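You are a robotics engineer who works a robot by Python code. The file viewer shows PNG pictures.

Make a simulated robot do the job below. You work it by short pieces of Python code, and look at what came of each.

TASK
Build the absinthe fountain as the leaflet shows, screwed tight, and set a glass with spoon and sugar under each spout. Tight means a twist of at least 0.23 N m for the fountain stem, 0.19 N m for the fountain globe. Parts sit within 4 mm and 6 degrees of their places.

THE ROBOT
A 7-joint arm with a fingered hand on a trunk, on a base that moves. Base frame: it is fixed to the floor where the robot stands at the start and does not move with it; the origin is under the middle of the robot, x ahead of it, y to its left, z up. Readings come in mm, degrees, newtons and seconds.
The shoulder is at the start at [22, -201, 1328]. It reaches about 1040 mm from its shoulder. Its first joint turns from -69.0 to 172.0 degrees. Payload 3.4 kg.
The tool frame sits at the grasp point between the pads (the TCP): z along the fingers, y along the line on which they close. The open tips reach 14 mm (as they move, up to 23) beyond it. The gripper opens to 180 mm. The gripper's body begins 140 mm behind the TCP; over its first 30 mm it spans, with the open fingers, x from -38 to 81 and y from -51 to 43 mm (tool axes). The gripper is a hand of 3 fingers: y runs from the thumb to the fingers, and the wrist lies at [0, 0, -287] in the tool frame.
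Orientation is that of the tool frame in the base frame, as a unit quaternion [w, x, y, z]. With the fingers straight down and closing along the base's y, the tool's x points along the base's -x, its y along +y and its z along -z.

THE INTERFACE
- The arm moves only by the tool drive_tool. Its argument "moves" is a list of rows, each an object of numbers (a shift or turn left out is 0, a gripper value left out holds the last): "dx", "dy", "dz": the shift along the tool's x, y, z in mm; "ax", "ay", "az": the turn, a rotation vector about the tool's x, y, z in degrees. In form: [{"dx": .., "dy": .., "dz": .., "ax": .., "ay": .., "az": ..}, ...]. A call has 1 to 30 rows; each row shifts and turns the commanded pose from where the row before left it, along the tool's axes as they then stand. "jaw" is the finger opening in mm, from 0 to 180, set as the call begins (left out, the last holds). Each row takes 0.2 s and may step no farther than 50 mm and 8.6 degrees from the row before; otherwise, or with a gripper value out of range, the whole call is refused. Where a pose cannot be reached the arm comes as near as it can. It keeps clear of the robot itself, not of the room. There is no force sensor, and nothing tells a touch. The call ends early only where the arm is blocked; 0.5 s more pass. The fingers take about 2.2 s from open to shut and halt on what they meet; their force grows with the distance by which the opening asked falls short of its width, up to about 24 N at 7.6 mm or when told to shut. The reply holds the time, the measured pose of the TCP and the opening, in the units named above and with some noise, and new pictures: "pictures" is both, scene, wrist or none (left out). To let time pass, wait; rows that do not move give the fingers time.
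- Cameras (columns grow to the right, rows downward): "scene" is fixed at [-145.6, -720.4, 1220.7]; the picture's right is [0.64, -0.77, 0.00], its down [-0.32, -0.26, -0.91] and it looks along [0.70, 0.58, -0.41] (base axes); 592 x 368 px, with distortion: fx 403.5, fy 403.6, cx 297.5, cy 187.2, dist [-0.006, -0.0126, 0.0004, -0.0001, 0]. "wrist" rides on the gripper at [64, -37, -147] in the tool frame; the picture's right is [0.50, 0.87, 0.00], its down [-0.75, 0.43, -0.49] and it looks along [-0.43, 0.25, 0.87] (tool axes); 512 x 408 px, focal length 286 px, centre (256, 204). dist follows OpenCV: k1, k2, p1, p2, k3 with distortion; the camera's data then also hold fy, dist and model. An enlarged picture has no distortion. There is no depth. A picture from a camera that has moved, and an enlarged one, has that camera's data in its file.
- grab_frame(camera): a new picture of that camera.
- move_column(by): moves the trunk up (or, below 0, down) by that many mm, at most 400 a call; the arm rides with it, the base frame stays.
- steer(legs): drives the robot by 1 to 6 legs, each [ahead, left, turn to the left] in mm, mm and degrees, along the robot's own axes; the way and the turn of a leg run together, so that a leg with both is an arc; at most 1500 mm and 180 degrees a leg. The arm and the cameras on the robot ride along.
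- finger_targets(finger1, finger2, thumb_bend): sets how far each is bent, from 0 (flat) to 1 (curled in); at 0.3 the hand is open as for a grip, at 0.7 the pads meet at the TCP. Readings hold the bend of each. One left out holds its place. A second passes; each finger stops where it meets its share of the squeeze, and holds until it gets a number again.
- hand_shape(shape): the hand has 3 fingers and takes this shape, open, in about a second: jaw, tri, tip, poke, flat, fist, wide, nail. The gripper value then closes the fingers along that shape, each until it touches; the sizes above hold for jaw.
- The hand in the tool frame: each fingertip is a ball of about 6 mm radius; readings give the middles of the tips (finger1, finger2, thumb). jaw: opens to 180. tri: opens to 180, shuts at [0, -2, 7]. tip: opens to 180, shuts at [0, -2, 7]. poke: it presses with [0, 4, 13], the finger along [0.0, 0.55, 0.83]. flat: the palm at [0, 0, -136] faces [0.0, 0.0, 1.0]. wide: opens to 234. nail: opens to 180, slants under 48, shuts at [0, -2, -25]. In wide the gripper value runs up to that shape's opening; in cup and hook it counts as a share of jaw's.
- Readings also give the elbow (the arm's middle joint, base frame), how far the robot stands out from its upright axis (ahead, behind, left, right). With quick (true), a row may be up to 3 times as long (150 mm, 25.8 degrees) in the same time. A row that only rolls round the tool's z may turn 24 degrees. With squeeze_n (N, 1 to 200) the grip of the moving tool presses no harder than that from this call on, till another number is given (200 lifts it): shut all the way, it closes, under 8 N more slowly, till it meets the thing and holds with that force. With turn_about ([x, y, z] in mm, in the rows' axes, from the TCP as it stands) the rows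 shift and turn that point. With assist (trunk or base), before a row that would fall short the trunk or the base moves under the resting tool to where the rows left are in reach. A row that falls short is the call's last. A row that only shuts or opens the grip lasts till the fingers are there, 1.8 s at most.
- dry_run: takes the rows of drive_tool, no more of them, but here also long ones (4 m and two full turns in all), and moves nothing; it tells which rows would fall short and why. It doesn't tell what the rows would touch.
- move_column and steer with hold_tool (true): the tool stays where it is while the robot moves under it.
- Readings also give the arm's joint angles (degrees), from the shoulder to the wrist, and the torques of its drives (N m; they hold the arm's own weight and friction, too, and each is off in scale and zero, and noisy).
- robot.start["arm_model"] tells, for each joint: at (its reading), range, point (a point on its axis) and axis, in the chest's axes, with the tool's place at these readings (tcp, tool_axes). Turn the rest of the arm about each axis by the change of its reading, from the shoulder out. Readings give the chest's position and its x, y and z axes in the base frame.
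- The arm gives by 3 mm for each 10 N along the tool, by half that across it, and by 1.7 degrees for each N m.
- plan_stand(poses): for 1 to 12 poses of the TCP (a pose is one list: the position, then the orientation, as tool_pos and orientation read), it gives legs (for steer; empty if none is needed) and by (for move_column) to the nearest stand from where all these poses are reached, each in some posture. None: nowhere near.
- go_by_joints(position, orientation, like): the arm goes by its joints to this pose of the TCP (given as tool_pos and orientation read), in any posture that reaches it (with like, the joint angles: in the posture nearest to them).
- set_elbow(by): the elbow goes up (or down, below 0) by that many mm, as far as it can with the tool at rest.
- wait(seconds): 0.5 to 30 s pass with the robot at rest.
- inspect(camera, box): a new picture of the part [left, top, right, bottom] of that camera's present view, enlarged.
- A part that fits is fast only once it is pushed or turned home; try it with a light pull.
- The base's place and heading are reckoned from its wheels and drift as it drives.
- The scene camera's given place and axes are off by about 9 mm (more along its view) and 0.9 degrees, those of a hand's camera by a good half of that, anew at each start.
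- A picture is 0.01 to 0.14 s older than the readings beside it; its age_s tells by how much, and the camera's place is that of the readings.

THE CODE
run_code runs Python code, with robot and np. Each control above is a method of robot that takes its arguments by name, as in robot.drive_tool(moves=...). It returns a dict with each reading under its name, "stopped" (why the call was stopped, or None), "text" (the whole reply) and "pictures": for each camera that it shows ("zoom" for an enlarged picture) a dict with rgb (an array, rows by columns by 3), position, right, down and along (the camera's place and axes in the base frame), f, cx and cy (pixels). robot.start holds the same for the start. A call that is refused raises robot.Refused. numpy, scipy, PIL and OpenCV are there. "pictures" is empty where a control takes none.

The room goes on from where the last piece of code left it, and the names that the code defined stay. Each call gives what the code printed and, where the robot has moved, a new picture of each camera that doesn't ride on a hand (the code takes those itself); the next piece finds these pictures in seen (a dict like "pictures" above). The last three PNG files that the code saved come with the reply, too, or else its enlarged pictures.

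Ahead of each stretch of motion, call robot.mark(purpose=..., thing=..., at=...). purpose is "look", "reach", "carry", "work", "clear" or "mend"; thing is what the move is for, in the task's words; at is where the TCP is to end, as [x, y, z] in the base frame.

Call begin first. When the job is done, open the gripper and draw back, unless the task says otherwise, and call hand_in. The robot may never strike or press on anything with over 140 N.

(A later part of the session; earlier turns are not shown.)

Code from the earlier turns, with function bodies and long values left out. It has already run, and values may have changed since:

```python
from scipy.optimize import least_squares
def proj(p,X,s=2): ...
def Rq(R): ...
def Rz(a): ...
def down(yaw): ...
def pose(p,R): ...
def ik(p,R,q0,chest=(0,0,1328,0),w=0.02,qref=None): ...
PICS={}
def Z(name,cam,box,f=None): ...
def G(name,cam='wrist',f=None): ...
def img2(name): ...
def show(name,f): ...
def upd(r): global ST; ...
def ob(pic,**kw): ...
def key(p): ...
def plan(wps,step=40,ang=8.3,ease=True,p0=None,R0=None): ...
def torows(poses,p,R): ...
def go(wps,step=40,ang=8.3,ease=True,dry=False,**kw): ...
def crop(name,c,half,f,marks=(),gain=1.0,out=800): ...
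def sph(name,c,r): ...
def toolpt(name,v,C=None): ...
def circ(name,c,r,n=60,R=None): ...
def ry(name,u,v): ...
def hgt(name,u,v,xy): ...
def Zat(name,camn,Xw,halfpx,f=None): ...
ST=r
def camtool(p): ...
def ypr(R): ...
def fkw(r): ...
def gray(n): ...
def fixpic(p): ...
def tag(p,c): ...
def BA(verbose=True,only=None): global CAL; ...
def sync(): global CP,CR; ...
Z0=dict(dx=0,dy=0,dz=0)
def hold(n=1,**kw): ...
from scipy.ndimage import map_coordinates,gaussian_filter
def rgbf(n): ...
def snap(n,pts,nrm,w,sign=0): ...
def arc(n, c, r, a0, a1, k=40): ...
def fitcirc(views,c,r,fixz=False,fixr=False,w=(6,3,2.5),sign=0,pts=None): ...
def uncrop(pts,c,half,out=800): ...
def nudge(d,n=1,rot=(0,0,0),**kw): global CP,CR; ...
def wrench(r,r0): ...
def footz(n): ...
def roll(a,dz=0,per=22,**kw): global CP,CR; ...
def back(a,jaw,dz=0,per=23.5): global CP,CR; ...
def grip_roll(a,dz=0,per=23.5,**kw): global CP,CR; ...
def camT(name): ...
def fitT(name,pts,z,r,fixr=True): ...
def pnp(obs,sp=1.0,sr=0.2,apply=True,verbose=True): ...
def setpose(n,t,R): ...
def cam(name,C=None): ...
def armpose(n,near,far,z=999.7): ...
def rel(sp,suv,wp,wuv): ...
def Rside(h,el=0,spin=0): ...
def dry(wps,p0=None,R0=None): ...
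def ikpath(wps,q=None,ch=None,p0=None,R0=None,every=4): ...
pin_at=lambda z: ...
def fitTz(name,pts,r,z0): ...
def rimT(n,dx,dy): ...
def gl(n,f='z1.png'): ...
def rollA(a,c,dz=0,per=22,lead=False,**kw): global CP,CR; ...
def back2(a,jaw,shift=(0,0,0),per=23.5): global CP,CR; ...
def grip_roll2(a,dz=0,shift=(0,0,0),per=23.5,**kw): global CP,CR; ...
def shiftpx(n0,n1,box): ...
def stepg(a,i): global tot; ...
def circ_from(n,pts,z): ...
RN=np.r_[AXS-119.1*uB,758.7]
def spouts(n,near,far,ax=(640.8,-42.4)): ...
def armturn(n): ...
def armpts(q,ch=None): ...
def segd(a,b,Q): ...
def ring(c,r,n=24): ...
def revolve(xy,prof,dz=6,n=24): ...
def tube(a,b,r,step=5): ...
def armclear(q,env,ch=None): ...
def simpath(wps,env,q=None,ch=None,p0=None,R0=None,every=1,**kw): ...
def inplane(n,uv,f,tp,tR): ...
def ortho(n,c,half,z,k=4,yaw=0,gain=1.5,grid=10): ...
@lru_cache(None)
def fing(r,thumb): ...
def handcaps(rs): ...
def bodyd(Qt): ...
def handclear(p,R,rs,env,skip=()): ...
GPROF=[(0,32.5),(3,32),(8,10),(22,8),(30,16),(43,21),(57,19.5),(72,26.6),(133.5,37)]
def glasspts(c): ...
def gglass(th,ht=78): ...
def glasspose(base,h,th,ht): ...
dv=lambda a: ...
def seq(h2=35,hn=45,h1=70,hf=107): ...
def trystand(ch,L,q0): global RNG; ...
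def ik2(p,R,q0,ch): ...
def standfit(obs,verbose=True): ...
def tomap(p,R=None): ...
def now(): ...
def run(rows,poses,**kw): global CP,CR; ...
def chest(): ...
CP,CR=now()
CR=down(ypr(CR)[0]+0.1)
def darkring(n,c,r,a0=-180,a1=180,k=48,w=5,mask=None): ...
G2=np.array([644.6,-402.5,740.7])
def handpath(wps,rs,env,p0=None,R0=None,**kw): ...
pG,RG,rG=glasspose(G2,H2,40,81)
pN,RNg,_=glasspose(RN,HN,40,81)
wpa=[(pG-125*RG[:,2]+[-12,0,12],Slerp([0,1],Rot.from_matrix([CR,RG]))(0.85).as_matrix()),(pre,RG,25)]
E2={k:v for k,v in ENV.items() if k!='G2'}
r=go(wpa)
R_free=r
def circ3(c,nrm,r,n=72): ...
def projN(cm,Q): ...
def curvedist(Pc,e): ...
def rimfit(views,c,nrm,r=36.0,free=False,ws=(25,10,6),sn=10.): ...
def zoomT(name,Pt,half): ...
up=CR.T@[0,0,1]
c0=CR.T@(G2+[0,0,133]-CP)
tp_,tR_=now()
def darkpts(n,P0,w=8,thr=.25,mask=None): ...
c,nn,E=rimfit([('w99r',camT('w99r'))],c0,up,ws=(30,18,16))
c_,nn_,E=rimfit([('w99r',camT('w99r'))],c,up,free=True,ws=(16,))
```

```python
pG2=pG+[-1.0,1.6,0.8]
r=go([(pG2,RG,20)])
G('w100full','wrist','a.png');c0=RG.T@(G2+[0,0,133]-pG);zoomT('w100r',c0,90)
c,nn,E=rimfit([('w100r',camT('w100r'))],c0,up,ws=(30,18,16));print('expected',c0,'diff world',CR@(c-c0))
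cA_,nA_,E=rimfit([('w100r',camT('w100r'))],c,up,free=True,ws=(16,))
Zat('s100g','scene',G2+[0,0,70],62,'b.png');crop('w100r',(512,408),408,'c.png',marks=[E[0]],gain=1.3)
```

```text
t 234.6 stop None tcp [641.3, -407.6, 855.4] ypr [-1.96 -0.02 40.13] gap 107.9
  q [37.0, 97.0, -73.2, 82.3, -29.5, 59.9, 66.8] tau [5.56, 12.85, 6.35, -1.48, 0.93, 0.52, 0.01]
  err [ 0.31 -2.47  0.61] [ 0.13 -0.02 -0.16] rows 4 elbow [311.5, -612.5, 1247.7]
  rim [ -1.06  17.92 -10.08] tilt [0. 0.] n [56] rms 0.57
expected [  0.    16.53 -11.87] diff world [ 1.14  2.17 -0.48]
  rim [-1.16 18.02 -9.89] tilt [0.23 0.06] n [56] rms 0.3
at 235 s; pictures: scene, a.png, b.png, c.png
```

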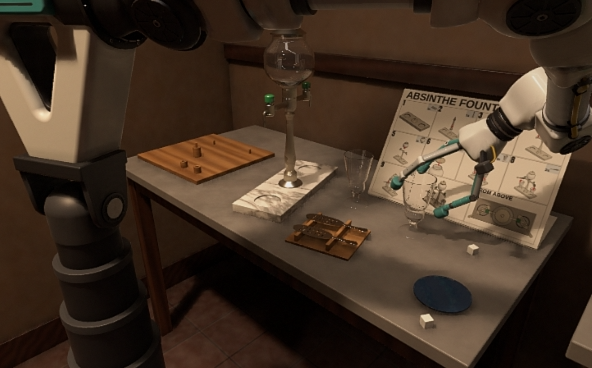

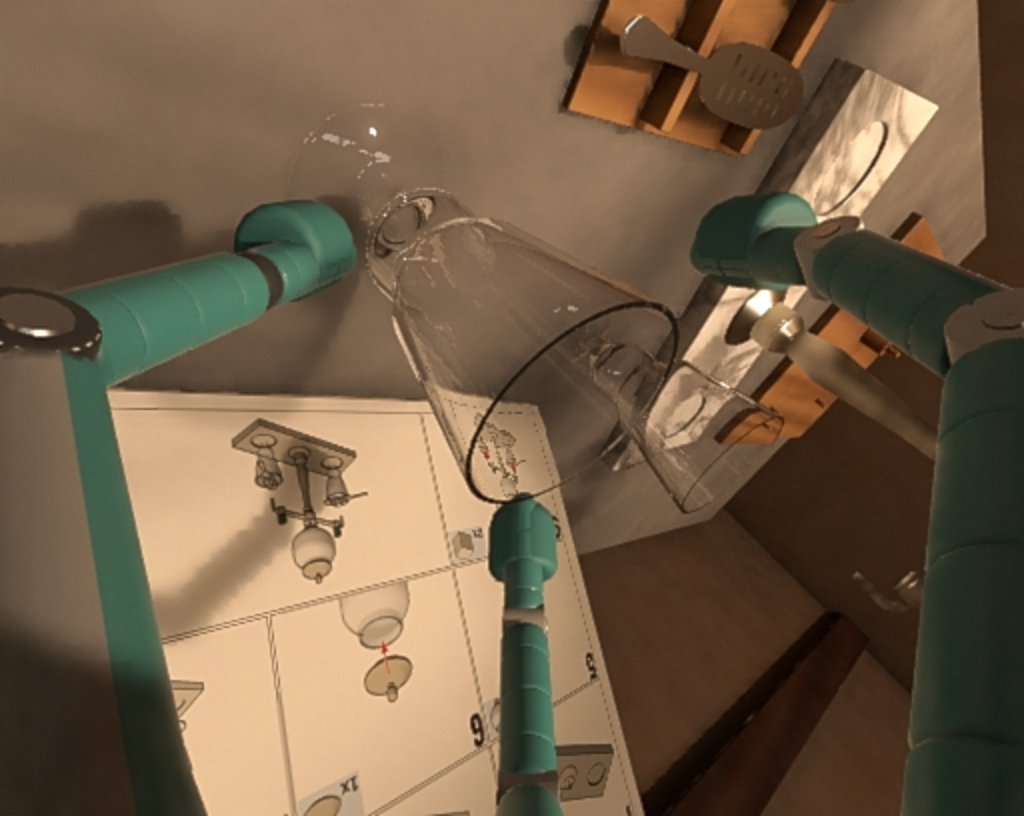

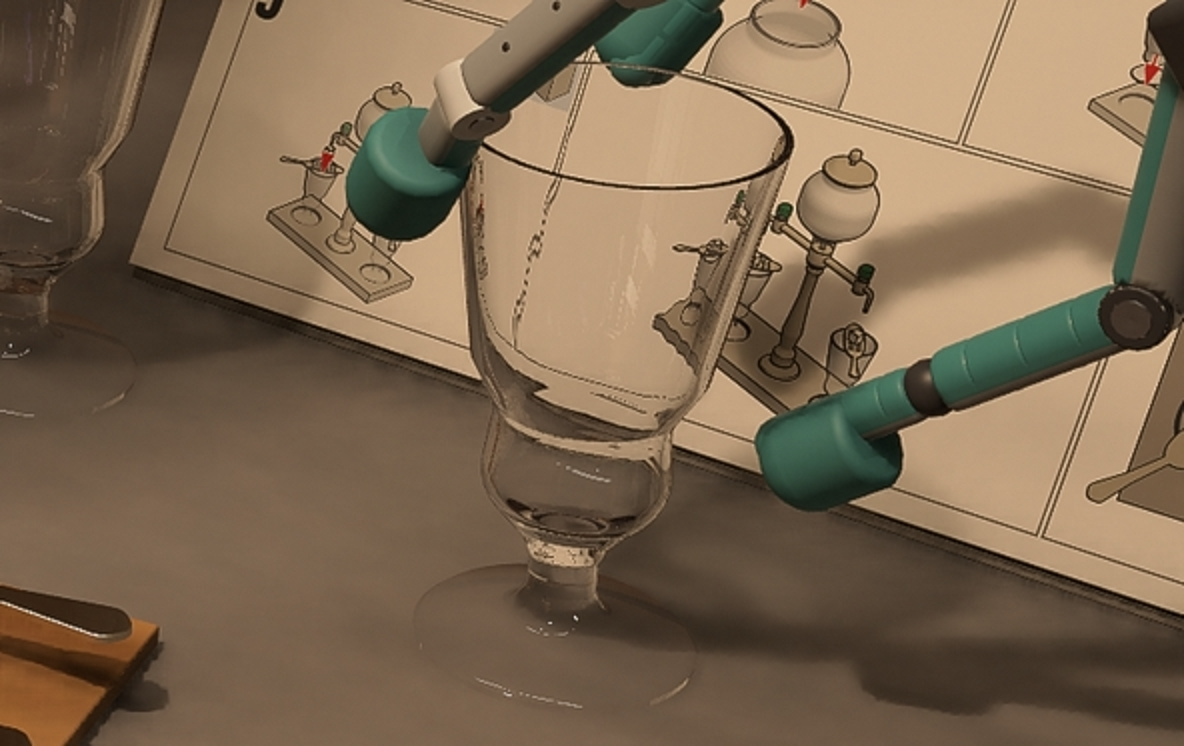

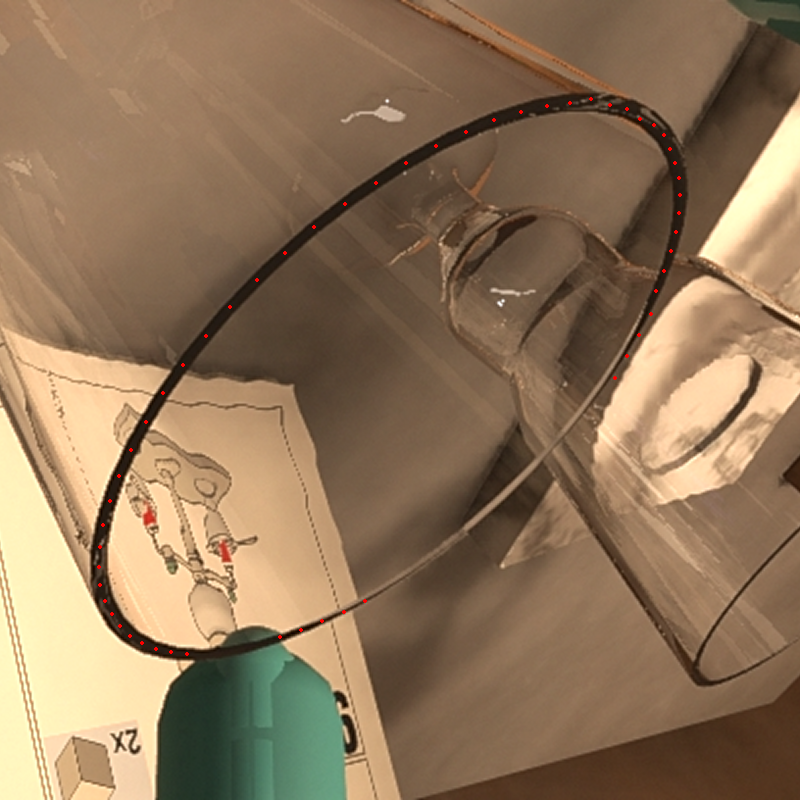

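```python
Zat('s100f','scene',G2+[0,0,10],49)
rows,poses=plan([(CP+[0.8,2.2,-0.3],None,5)],ease=False)
r=run(rows+[dict(Z0)],poses+[poses[-1]],jaw=0,squeeze_n=9);print(r['fingertips'],wrench(r,R_free)[1])
G('w101full','wrist','a.png');zoomT('w101r',c0,90)
cB_,nB_,E=rimfit([('w101r',camT('w101r'))],c0,up,free=True,ws=(30,18,16));print('diff world',CR@(cB_-c0),'axis world',np.degrees(CR@nB_)[:2])
Zat('s101g','scene',G2+[0,0,70],62,'b.png');crop('w101r',(512,408),408,'c.png',marks=[E[0]],gain=1.3)
```

```text
t 235.5 stop None tcp [642.1, -404.1, 854.9] ypr [-1.96 -0.02 40.13] gap 86.7
  q [37.0, 96.8, -73.0, 82.4, -29.8, 59.7, 67.2] tau [5.85, 13.05, 6.22, -1.12, 0.91, 0.38, 0.07]
  err [ 0.32 -1.18  0.41] [ 0.13 -0.02 -0.16] rows 2 elbow [315.4, -610.4, 1246.5]
[[43.6, 25.5, 7.5], [-43.9, 24.0, 7.3], [0.1, -49.3, 7.5]] [-0.02 -0.79  0.28]
  rim [ -0.51  18.08 -11.38] tilt [-0.12 -0.19] n [51] rms 0.69
diff world [0.56 1.48 0.62] axis world [-0.19  0.13]
at 236 s; pictures: scene, a.png, b.png, c.png
```

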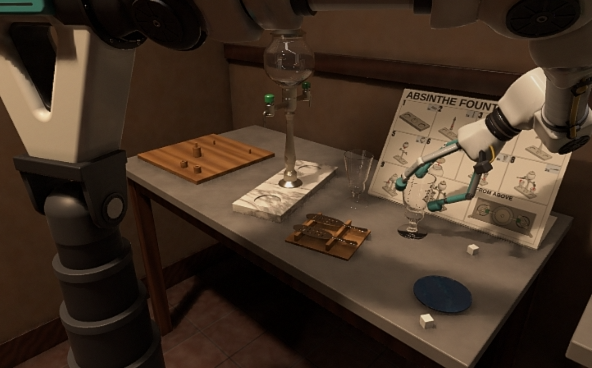

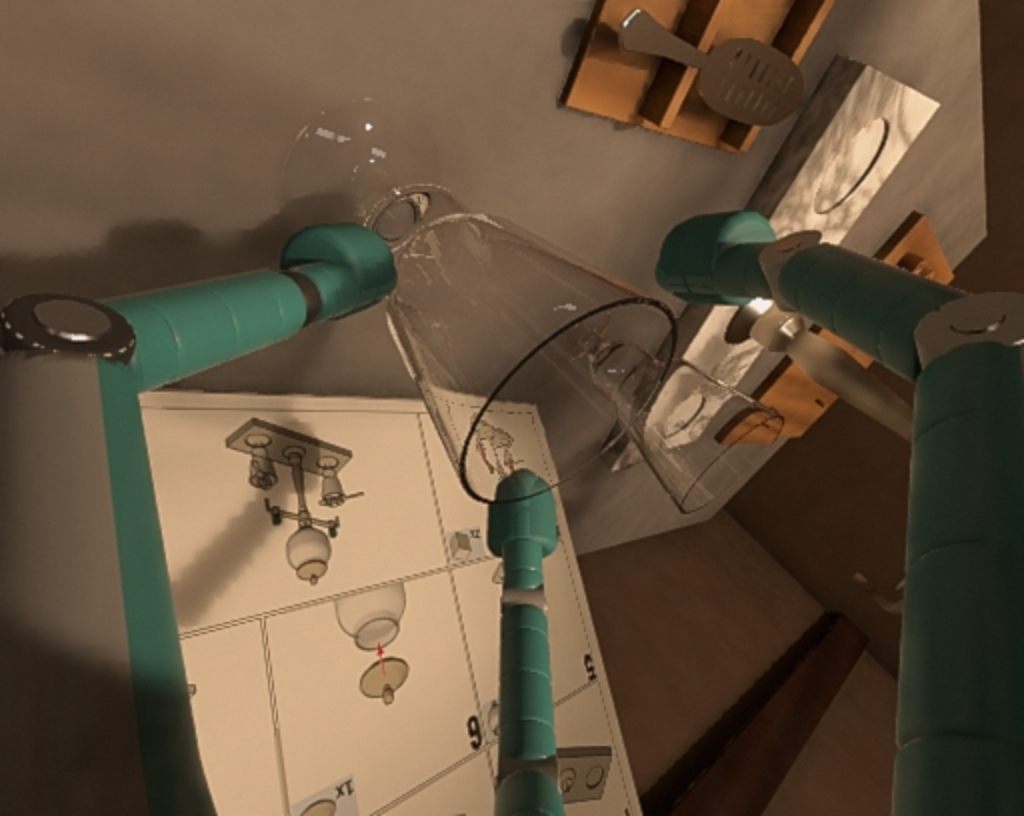

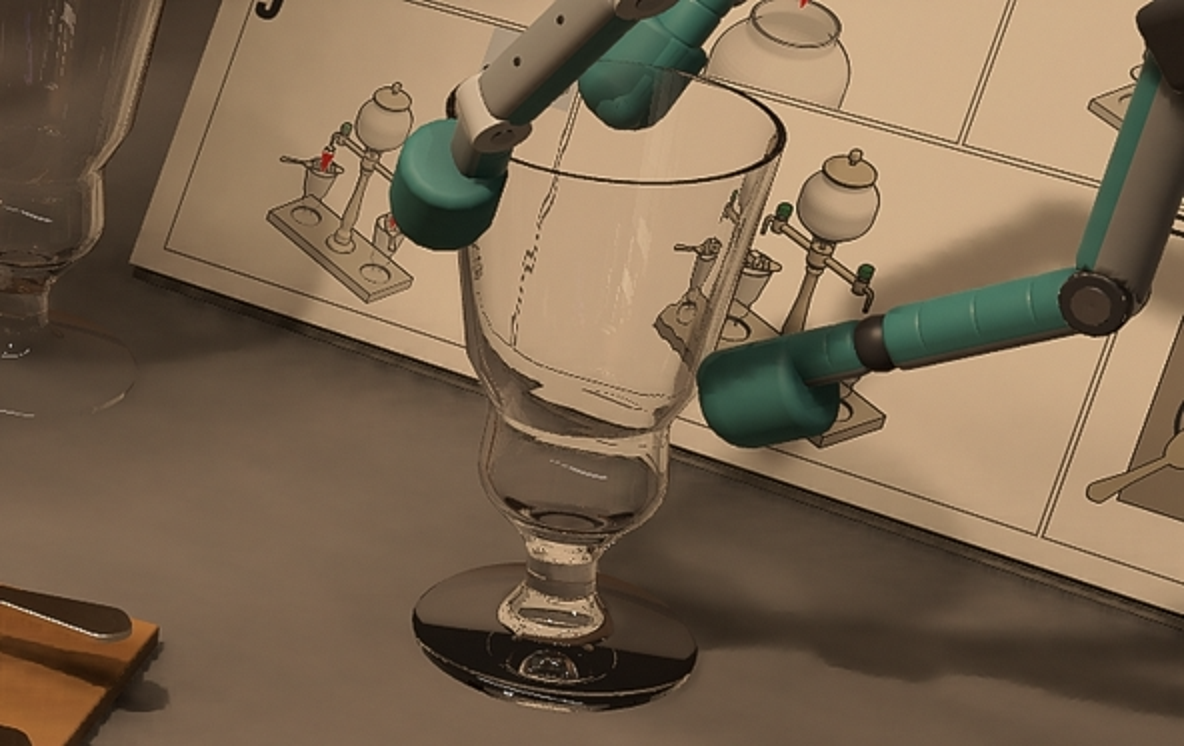

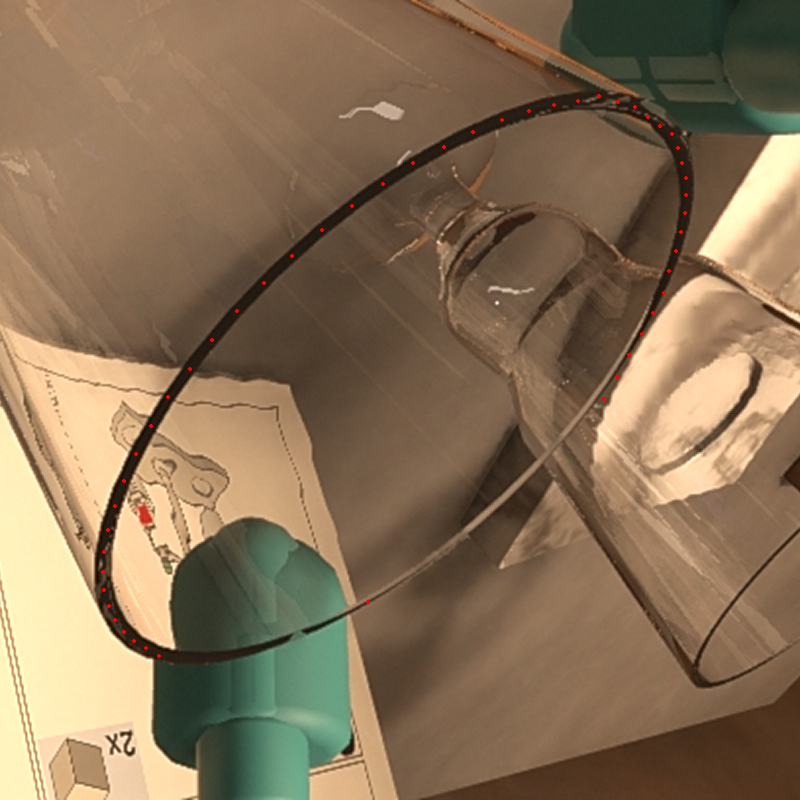

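```python
r=robot.wait(seconds=0.5);upd(r);print(r['fingertips'],r['bend'],wrench(r,R_free)[1])
G('w102full','wrist','a.png');zoomT('w102r',c0,90)
cB_,nB_,E=rimfit([('w102r',camT('w102r'))],c0,up,free=True,ws=(30,18,16));print('diff world',CR@(cB_-c0),'axis world',np.degrees(CR@nB_)[:2])
Zat('s102g','scene',G2+[0,0,70],62,'b.png')
for t in r['fingertips']:
    v=np.array(t)-cB_;h=v@nB_;print('h',round(133+h,1),'rad',np.linalg.norm(v-h*nB_).round(1),'glass r',np.interp(133+h,*np.array(GPROF).T).round(1))
```

```text
t 236.6 stop None tcp [642.1, -404.3, 854.7] ypr [-1.92  0.09 39.88] gap 69.6
  q [37.0, 96.8, -73.0, 82.4, -29.9, 59.7, 67.3] tau [5.54, 13.11, 6.46, -0.76, 1.02, 0.39, 0.18]
[[35.4, 19.8, 7.2], [-34.9, 19.7, 7.6], [0.1, -41.8, 6.6]] [0.55, 0.55, 0.54] [-0.1  -1.26  0.12]
  rim [ -0.41  16.32 -12.17] tilt [0.4  0.02] n [46] rms 0.32
diff world [ 0.4  -0.37  0.1 ] axis world [ 0.01 -0.4 ]
h 120.3 rad 38.8 glass r 34.8
h 119.9 rad 37.7 glass r 34.7
h 81.5 rad 32.8 glass r 28.2
at 237 s; pictures: scene, a.png, b.png
```

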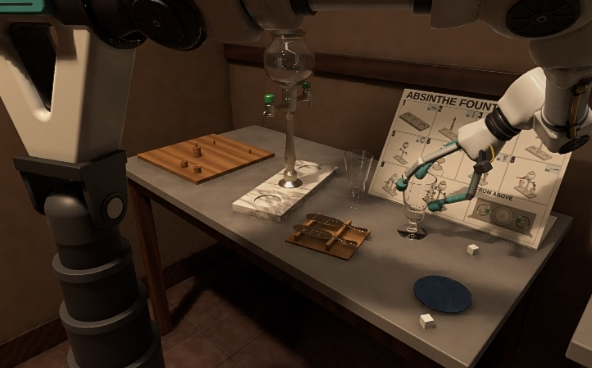

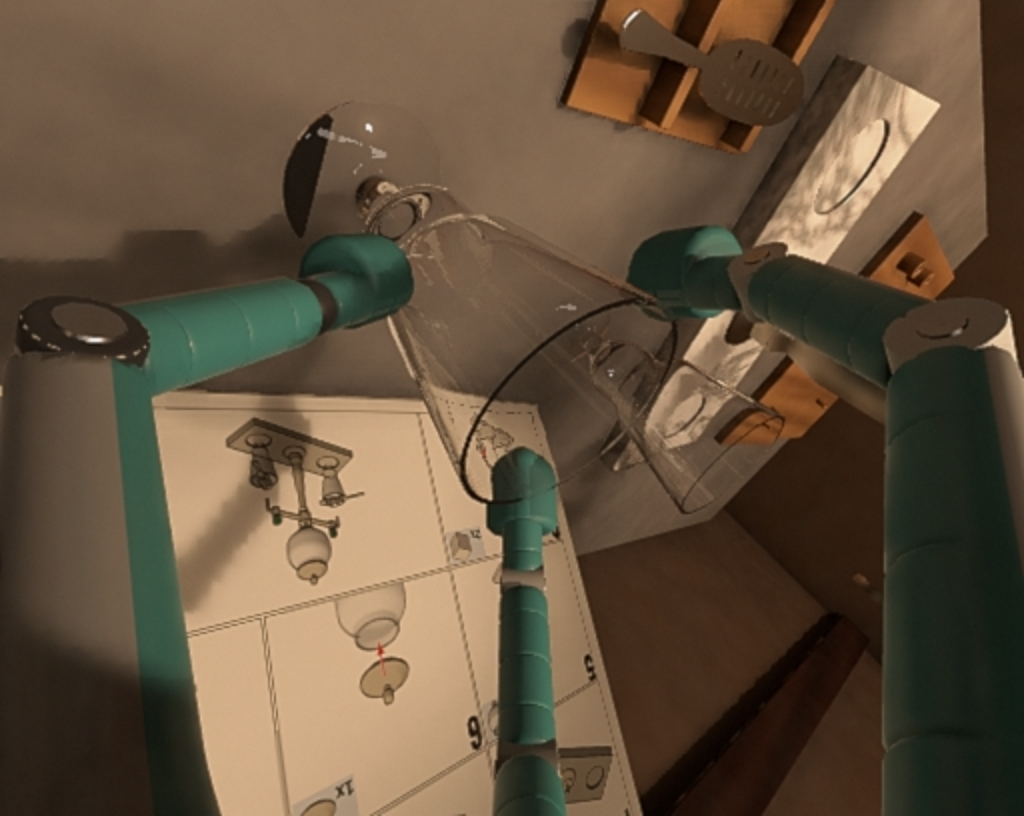

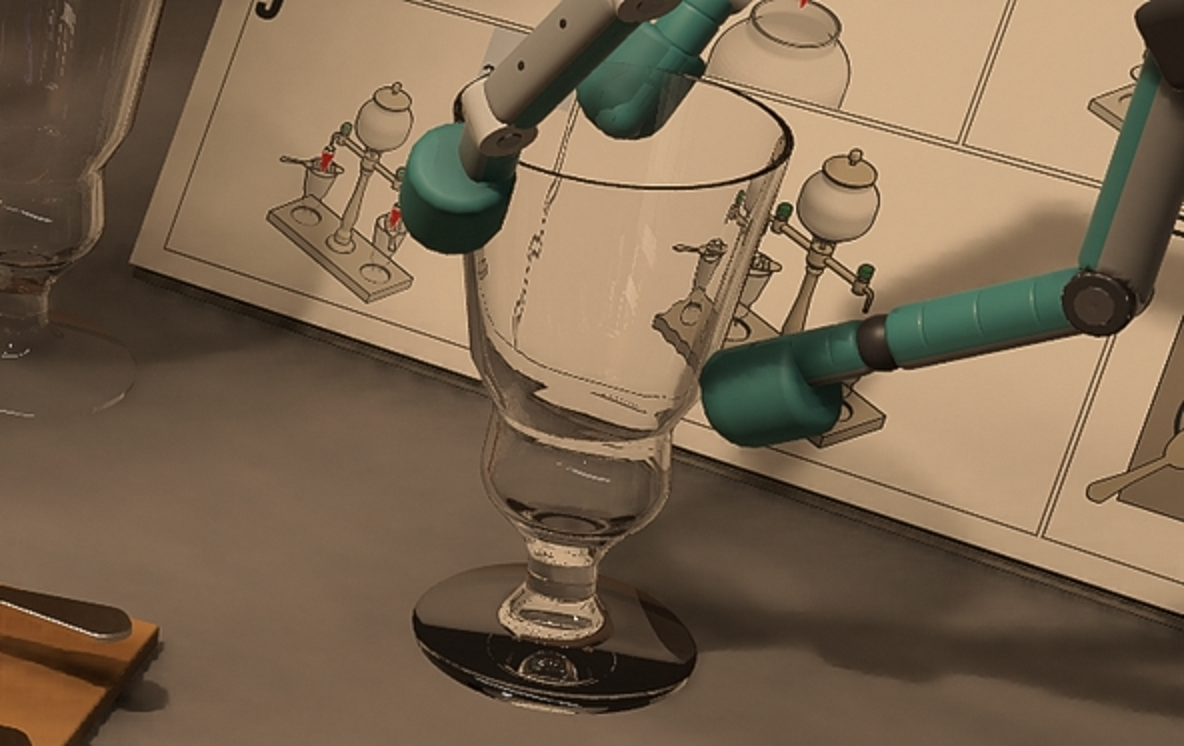

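```python
robot.mark(purpose='carry',thing='glass',at=[float(x) for x in pN])
Z_grip=CP[2]
r=go([(CP+[-3,3,36],None,14)]);print(r['fingertips'],wrench(r,R_free)[1])
G('w103full','wrist','a.png');zoomT('w103r',c0,90)
cC_,nC_,E=rimfit([('w103r',camT('w103r'))],c0,up,free=True,ws=(30,18,16));print('diff world',CR@(cC_-c0),'axis world',np.degrees(CR@nC_)[:2])
Zat('s103g','scene',G2+[0,0,100],62,'b.png');zoomT('w103f',c0-131*up,55);show('w103f','c.png')
```

```text
t 237.9 stop None tcp [640.0, -399.7, 891.0] ypr [-1.92  0.09 39.88] gap 66.9
  q [37.8, 99.8, -70.2, 85.5, -31.1, 61.3, 70.9] tau [6.37, 13.62, 7.12, -1.2, 1.58, 0.68, 0.04]
  err [1.23 0.23 0.51] [-0.12  0.09 -0.12] rows 4 elbow [300.7, -613.1, 1268.1]
[[34.0, 18.3, 6.8], [-34.5, 19.2, 6.9], [-0.7, -39.5, 5.6]] [ 0.37 -0.75 -2.9 ]
  rim [-2.51 16.97 -8.03] tilt [ 4.67 -0.35] n [34] rms 0.97
diff world [ 2.61  2.72 -2.66] axis world [-0.51 -4.64]
at 238 s; pictures: scene, a.png, b.png, c.png
```

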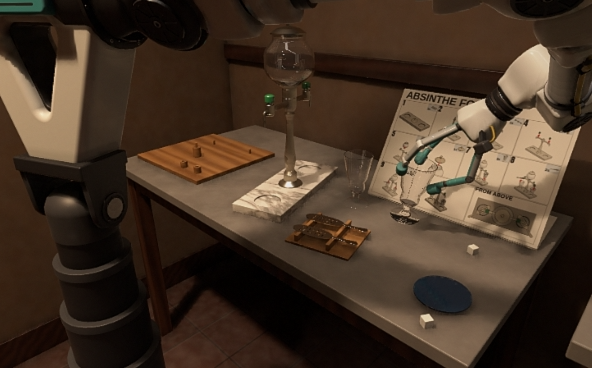

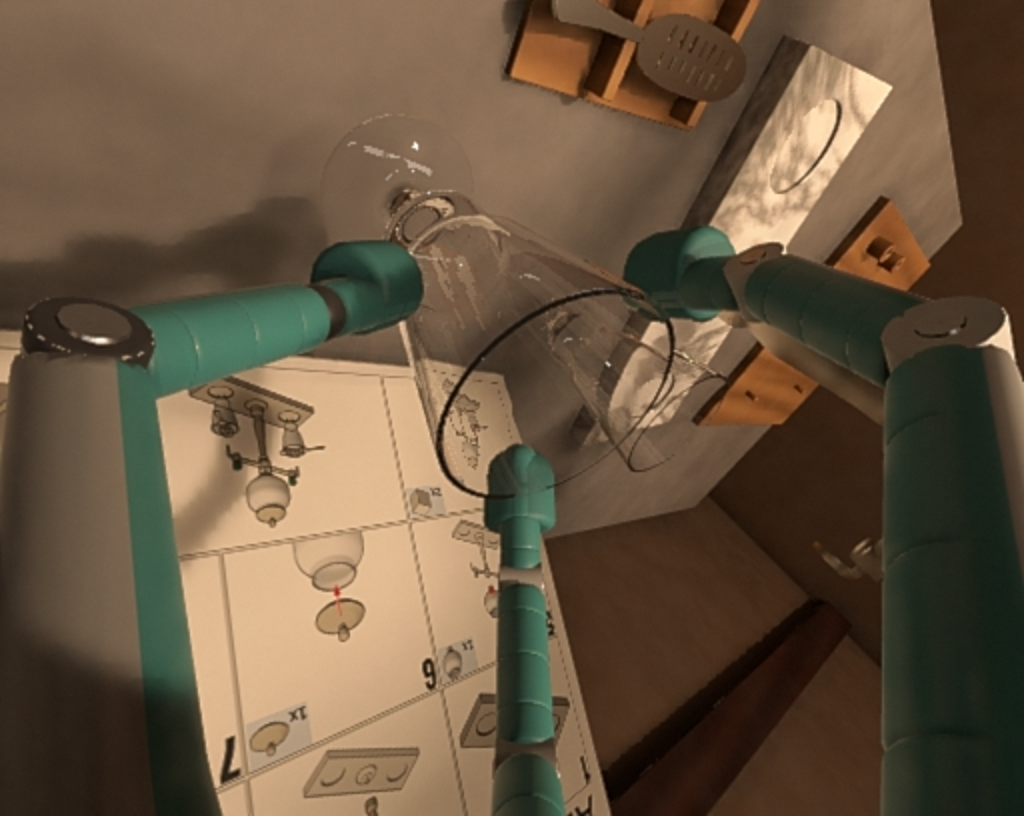

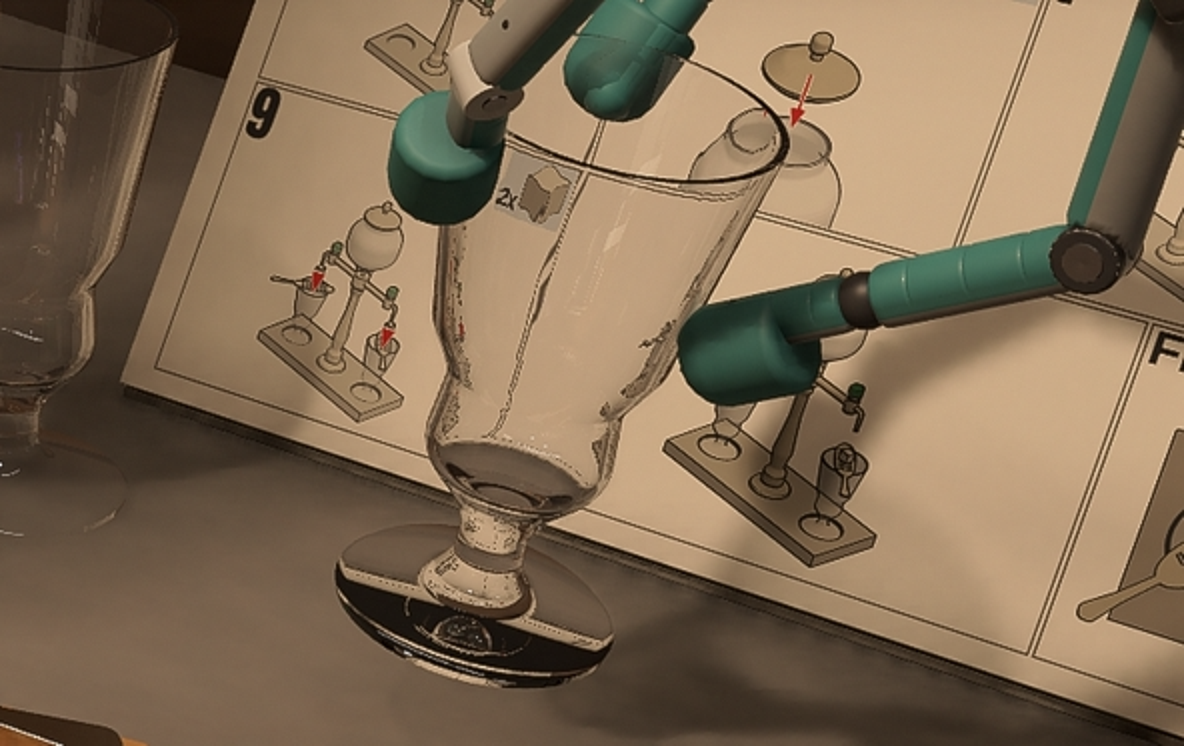

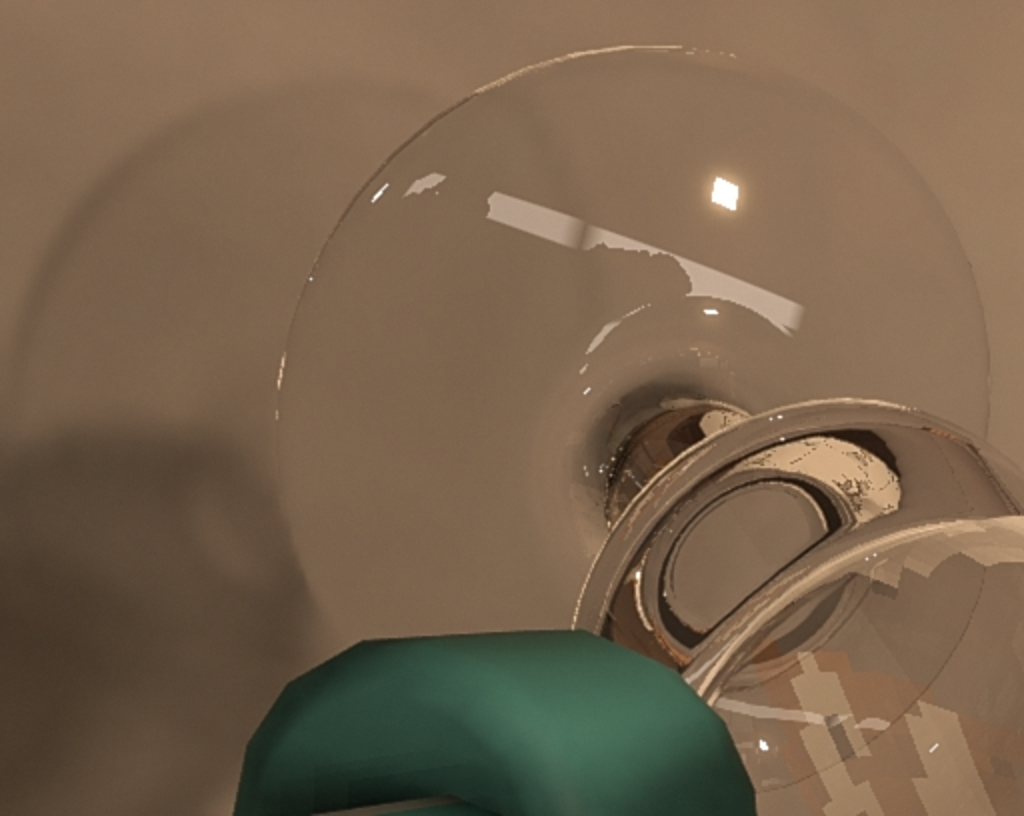

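```python
def edgepts(n,P0,w=6,thr=3.0,mask=None):
    T=np.roll(P0,-1,0)-np.roll(P0,1,0);N=np.c_[T[:,1],-T[:,0]];N/=np.linalg.norm(N,axis=1)[:,None];T=np.c_[-N[:,1],N[:,0]]
    im=rgbf(n).sum(2);ts=np.arange(-w,w+.01,.25);out=[]
    for q,d,tt in zip(P0,N,T):
        if mask is not None and not mask(q): continue
        v=0
        for s_ in(-6,-3,0,3,6):
            xy=(q[None]+s_*tt[None]+ts[:,None]*d[None])/2-.5;v=v+map_coordinates(im,[xy[:,1],xy[:,0]],order=1,mode='nearest')/5
        g=np.abs(gaussian_filter(v,3,order=1))*4;i=g.argmax()
        if 1<i<len(ts)-2 and g[i]>thr: out.append(q+ts[i]*d)
    return np.array(out)
def glassfit(rimv,footv,c,nrm,verbose=True):
    """rimv, footv: lists of (camera, points). Returns the rim's centre and the axis in the cameras' frame."""
    a=np.cross(nrm,[1,0,0]);a/=np.linalg.norm(a);b=np.cross(nrm,a)
    def nn(x): v=nrm+np.radians(x[3])*a+np.radians(x[4])*b;return v/np.linalg.norm(v)
    def f(x):
        r=[curvedist(projN(cm,circ3(x[:3],nn(x),36.0,360)),e) for cm,e in rimv]+[curvedist(projN(cm,circ3(x[:3]-131.5*nn(x),nn(x),32.6,360)),e) for cm,e in footv]
        return np.concatenate(r)
    s=least_squares(f,np.r_[c,0,0],loss='soft_l1',f_scale=1.0,max_nfev=60)
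    if verbose: print('  glass rim',s.x[:3].round(2),'foot',(s.x[:3]-133*nn(s.x)).round(2),'med',np.median(np.abs(s.fun)).round(2),'max',np.abs(s.fun).max().round(1))
    return s.x[:3],nn(s.x)
ef=np.array([(283,365),(312,278),(345,212),(410,140),(480,92),(560,58),(640,46),(735,56),(880,135),(970,265),(989,360),(986,440),(277,440),(295,555),(315,610)])
cC_,nC_,E=rimfit([('w103r',camT('w103r'))],cC_,nC_,free=True,ws=(40,25,16))
cC_,nC_=glassfit([(camT('w103r'),E[0])],[(camT('w103f'),ef)],cC_,nC_);print('axis world',np.degrees(CR@nC_)[:2])
def contacts(c,n_):
    for t in ST['fingertips']:
        v=np.array(t)-c;h=v@n_;print('  h',round(133+h,1),'rad',np.linalg.norm(v-h*n_).round(1),'glass r',np.interp(133+h,*np.array(GPROF).T).round(1))
contacts(cC_,nC_)
r=robot.wait(seconds=1.0);upd(r);print(r['fingertips'])
zoomT('w104r',c0,90);zoomT('w104f',c0-131*up,55)
print(shiftpx('w103f','w104f',(460,160,830,350)))
cD_,nD_,E=rimfit([('w104r',camT('w104r'))],cC_,nC_,free=True,ws=(25,16));print('axis world',np.degrees(CR@nD_)[:2])
crop('w104r',(512,408),512,'a.png',marks=[E[0]],gain=1.3);show('w104f','b.png');Zat('s104g','scene',G2+[0,0,100],62,'c.png')
```

```text
rim [-2.61 16.74 -8.43] tilt [0.08 0.25] n [35] rms 1.06
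  glass rim [-3.27 16.41 -8.63] foot [  1.29 -58.85 100.94] med 2.38 max 18.1
axis world [ 1.77 -5.57]
  h 120.1 rad 38.3 glass r 34.7
  h 122.9 rad 33.5 glass r 35.2
  h 89.6 rad 38.0 glass r 29.6
t 238.9 stop None tcp [639.9, -400.0, 890.8] ypr [-1.92  0.09 39.88] gap 65.7
  q [37.8, 99.8, -70.3, 85.4, -31.1, 61.3, 70.8] tau [6.07, 13.13, 7.39, -0.77, 1.47, 0.58, 0.11]
[[34.9, 18.6, 6.6], [-33.6, 20.3, 6.7], [0.1, -37.7, 6.4]]
(array([19.45, 21.73], dtype=float32), 0.934)
  rim [-3.43 15.88 -9.13] tilt [1.9  0.16] n [40] rms 1.87
axis world [ 1.87 -7.46]
at 239 s; pictures: scene, a.png, b.png, c.png
```

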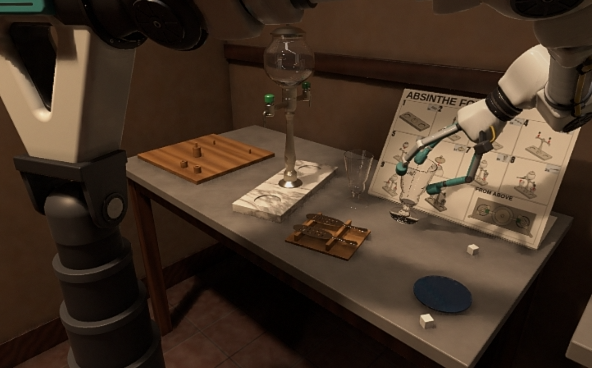

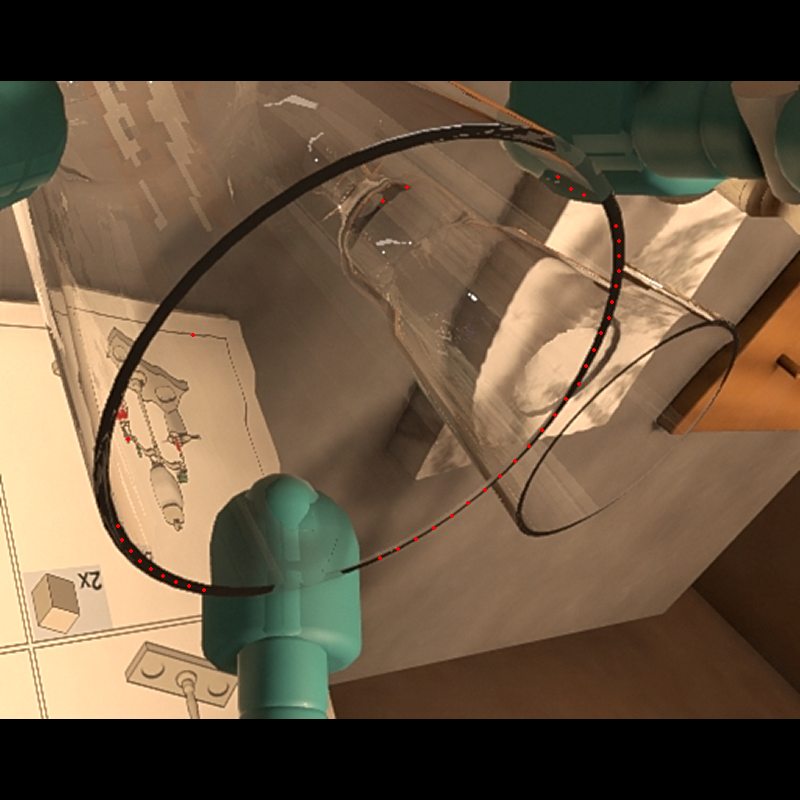

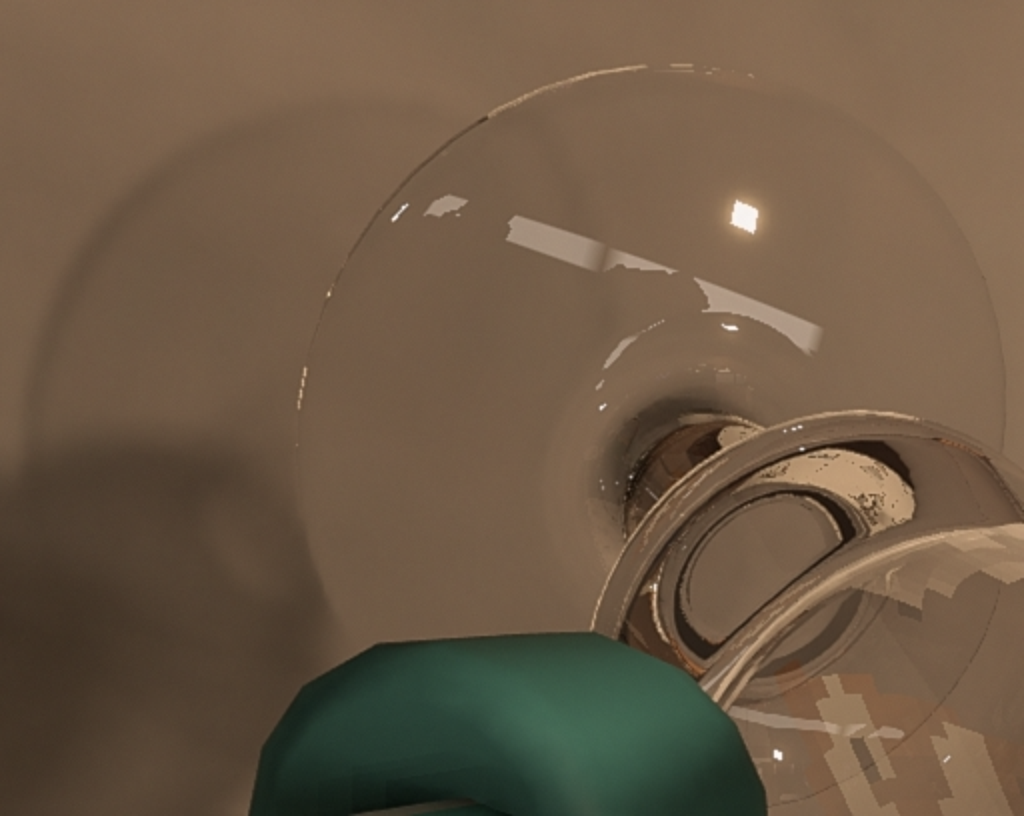

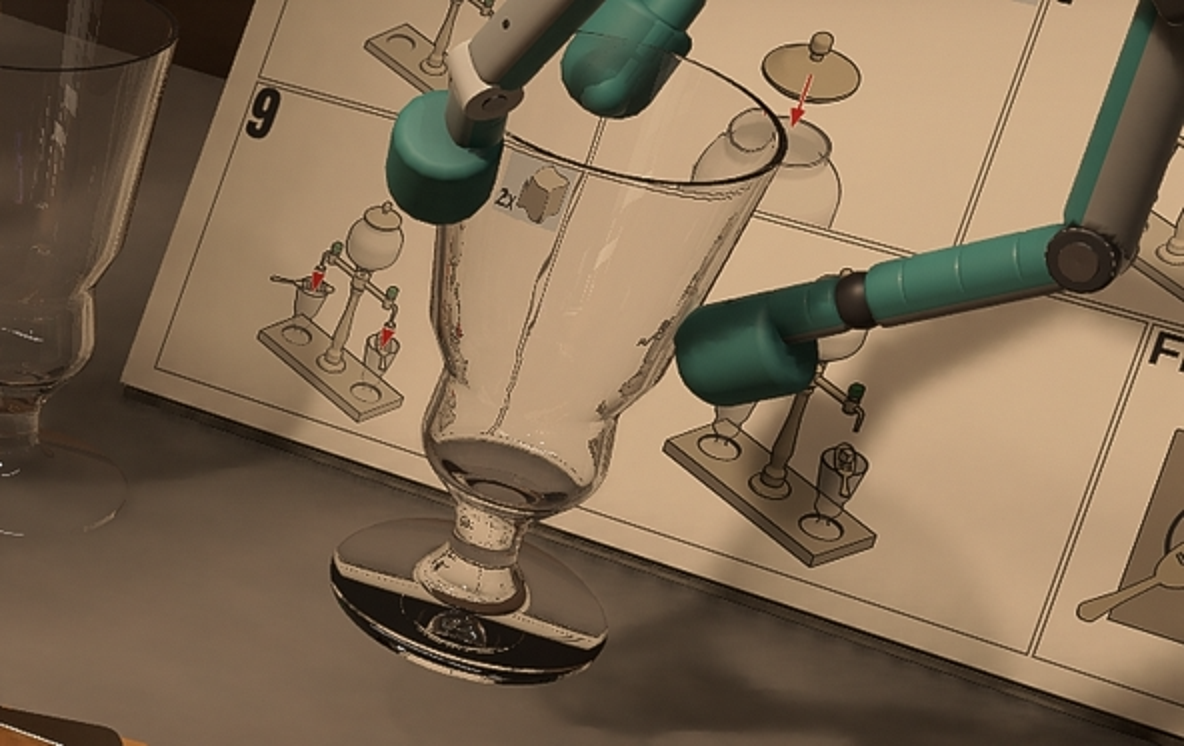

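```python
er=uncrop([(102,470),(135,370),(220,250),(330,170),(440,135),(520,131),(619,240),(605,330),(555,420),(470,497),(380,558),(240,591),(160,575),(118,530)],(512,408),512)
ef2=np.array([(303,390),(329,294),(365,225),(425,163),(490,115),(570,79),(660,66),(750,75),(900,155),(985,285),(1005,380),(298,450),(312,565),(335,625)])
cD_,nD_=glassfit([(camT('w104r'),er)],[(camT('w104f'),ef2)],c0,up);print('axis world',np.degrees(CR@nD_)[:2]);contacts(cD_,nD_)
cD_,nD_,E=rimfit([('w104r',camT('w104r'))],cD_,nD_,free=True,ws=(18,16));print('rim only: axis world',np.degrees(CR@nD_)[:2]);contacts(cD_,nD_)
r=robot.wait(seconds=1.0);upd(r);print(r['fingertips'])
zoomT('w105r',c0,90);zoomT('w105f',c0-131*up,55)
print(shiftpx('w104f','w105f',(480,180,850,370)))
cE_,nE_,E=rimfit([('w105r',camT('w105r'))],cD_,nD_,free=True,ws=(18,16));print('axis world',np.degrees(CR@nE_)[:2]);contacts(cE_,nE_)
crop('w105r',(512,408),512,'a.png',marks=[E[0]],gain=1.3)
```

```text
glass rim [  0.64  12.48 -13.38] foot [  0.47 -56.15 100.54] med 1.85 max 6.4
axis world [-0.38 -8.89]
  h 119.1 rad 37.6 glass r 34.6
  h 119.8 rad 38.2 glass r 34.7
  h 90.2 rad 32.8 glass r 29.7
  rim [ -0.31  12.82 -12.09] tilt [ 0.79 -0.14] n [60] rms 0.43
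rim only: axis world [-0.55 -9.66]
  h 119.9 rad 38.1 glass r 34.7
  h 120.4 rad 36.9 glass r 34.8
  h 91.6 rad 34.3 glass r 29.9
t 239.9 stop None tcp [639.9, -399.9, 890.8] ypr [-1.92  0.09 39.88] gap 66.1
  q [37.8, 99.8, -70.2, 85.4, -31.1, 61.3, 70.8] tau [5.95, 13.45, 7.28, -0.8, 1.44, 0.56, 0.06]
[[35.3, 19.7, 6.2], [-33.6, 20.3, 6.7], [0.1, -37.7, 6.4]]
(array([ 1.6 , -1.37], dtype=float32), 0.98)
  rim [ -0.26  13.22 -12.26] tilt [-0.17  0.05] n [60] rms 0.38
axis world [-0.49 -9.5 ]
  h 120.5 rad 38.6 glass r 34.8
  h 120.1 rad 36.8 glass r 34.7
  h 91.1 rad 34.5 glass r 29.8
at 240 s; pictures: scene, a.png
```

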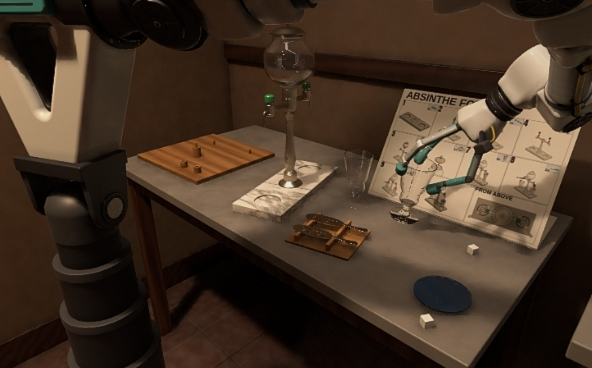

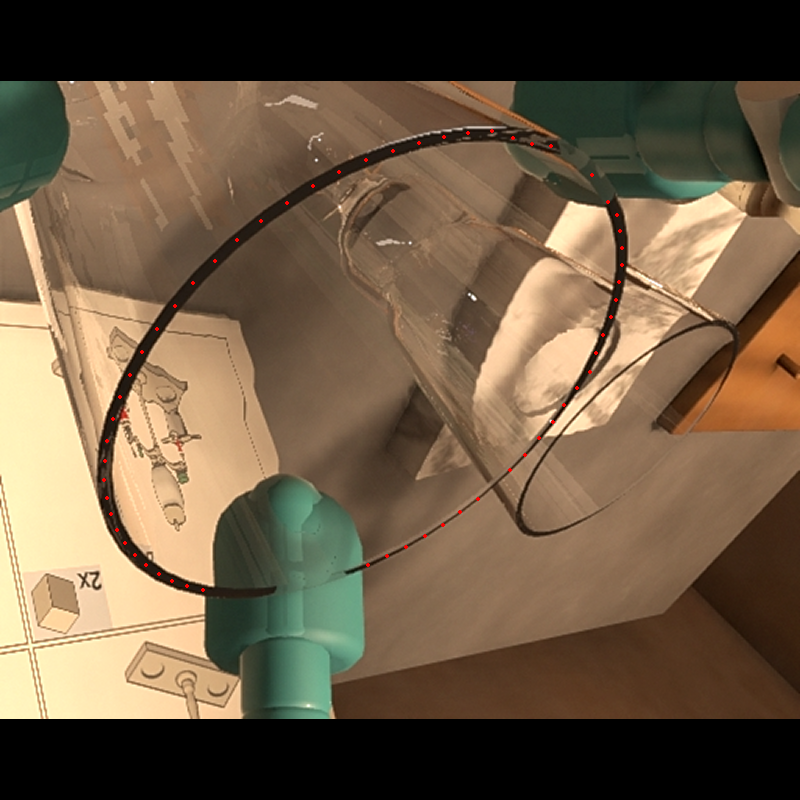

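```python
cG,nG=glassfit([(camT('w105r'),E[0])],[(camT('w105f'),ef2+[1.6,-1.4])],cE_,nE_);print('axis world',np.degrees(CR@nG)[:2])
def upright(n_t,h):
    z=np.array([0,0,1.]);f=z-(z@n_t)*n_t;f/=np.linalg.norm(f);A=np.c_[f,np.cross(n_t,f),n_t];return Rz(h)@A.T
def placepose(base,h,c_t,n_t):
    R=upright(n_t,h);return np.array(base,float)-R@(c_t-133*n_t),R
rsG=[40,39,38]
for h in(60,66,72,78,84,90):
    p,R=placepose(RN,h,cG,nG);print(h,handclear(p+[0,0,12],R,rsG,E2),handclear(p,R,54,E2),ik2(p,R,np.array([65,75,-90,100,-90,60,100.]),chest())[0].round(0))
HN=76;pN,RNg=placepose(RN,HN,cG,nG);Rmid=upright(nG,84)
pm=lambda base,R:np.array(base,float)-R@(cG-133*nG)
foot0=CP+CR@(cG-133*nG);print('foot now',foot0)
wpc=[(pm([598,-340,795],Rmid),Rmid,30),(pm([520,-200,790],RNg),RNg),(pN+[0,0,17]-35*dv(HN),RNg),(pN+[0,0,15],RNg,18)]
q=simpath(wpc,E2,every=3);handpath(wpc,rsG,E2)
rows,poses=plan(wpc);print([ (p+R@(cG-133*nG)).round(0).tolist() for p,R in poses])
go(wpc,dry=True)
```

```text
glass rim [  0.34  12.8  -13.34] foot [  0.65 -56.01 100.48] med 1.44 max 8.9
axis world [-0.17 -8.81]
60 (np.float64(30.6), 'f2m', 'armN') (np.float64(36.0), 'f2p', 'armN') [  64.   75.  -81.  135. -118.   54.  205.]
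66 (np.float64(28.4), 'f2m', 'armN') (np.float64(33.4), 'f2p', 'armN') [  64.   76.  -81.  132. -113.   51.  194.]
72 (np.float64(26.6), 'f2m', 'armN') (np.float64(31.0), 'f2p', 'armN') [  64.   77.  -81.  130. -107.   49.  182.]
78 (np.float64(24.5), 'f2p', 'armN') (np.float64(28.8), 'f2p', 'armN') [  63.   77.  -82.  127. -100.   48.  171.]
84 (np.float64(19.5), 'f2p', 'armN') (np.float64(24.4), 'f2p', 'armN') [ 63.  77. -82. 124. -95.  49. 160.]
90 (np.float64(14.5), 'f2p', 'armN') (np.float64(19.9), 'f2p', 'armN') [ 63.  76. -82. 121. -89.  50. 149.]
foot now [ 641.33 -379.04  777.52]
   0 [ 633. -391.  896.] [ 36. 101. -72.  88. -32.  59.  73.] elbow [ 305. -613. 1272.] e 0.0 (212, 'wrist', 'leaflet')
   3 [ 575. -313.  910.] [ 33. 109. -66. 111. -46.  44.  97.] elbow [ 282. -612. 1320.] e 0.0 (251, 'wrist', 'G1')
   6 [ 519. -204.  905.] [ 21. 106. -52. 128. -70.  31. 134.] elbow [ 308. -604. 1318.] e 0.1 (208, 'wrist', 'globe')
   9 [516. -94. 890.] [  29.   80.  -43.  130. -100.   54.  169.] elbow [ 373. -578. 1161.] e 0.0 (111, 'wrist', 'armN')
   11 [524. -70. 889.] [  27.   72.  -39.  129. -104.   61.  171.] elbow [ 386. -558. 1119.] e 0.0 (87, 'wrist', 'armN')
  min (87, 'wrist', 'armN', 11)
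  hand min (np.float64(24.2), 'f2m', 'armN') 11 12 last (np.float64(24.2), 'f2m', 'armN')
[[633.0, -373.0, 783.0], [616.0, -358.0, 791.0], [598.0, -339.0, 795.0], [576.0, -309.0, 795.0], [551.0, -275.0, 794.0], [530.0, -238.0, 792.0], [520.0, -200.0, 790.0], [518.0, -158.0, 785.0], [516.0, -116.0, 778.0], [517.0, -90.0, 775.0], [521.0, -71.0, 774.0], [525.0, -66.0, 774.0]]
12 every row is in reach
fingertips at the last pose, as now bent (base frame): [[492.0, -42.0, 892.0], [559.0, -58.0, 892.0], [514.0, -98.0, 862.0]]
at 240 s; pictures: scene
```

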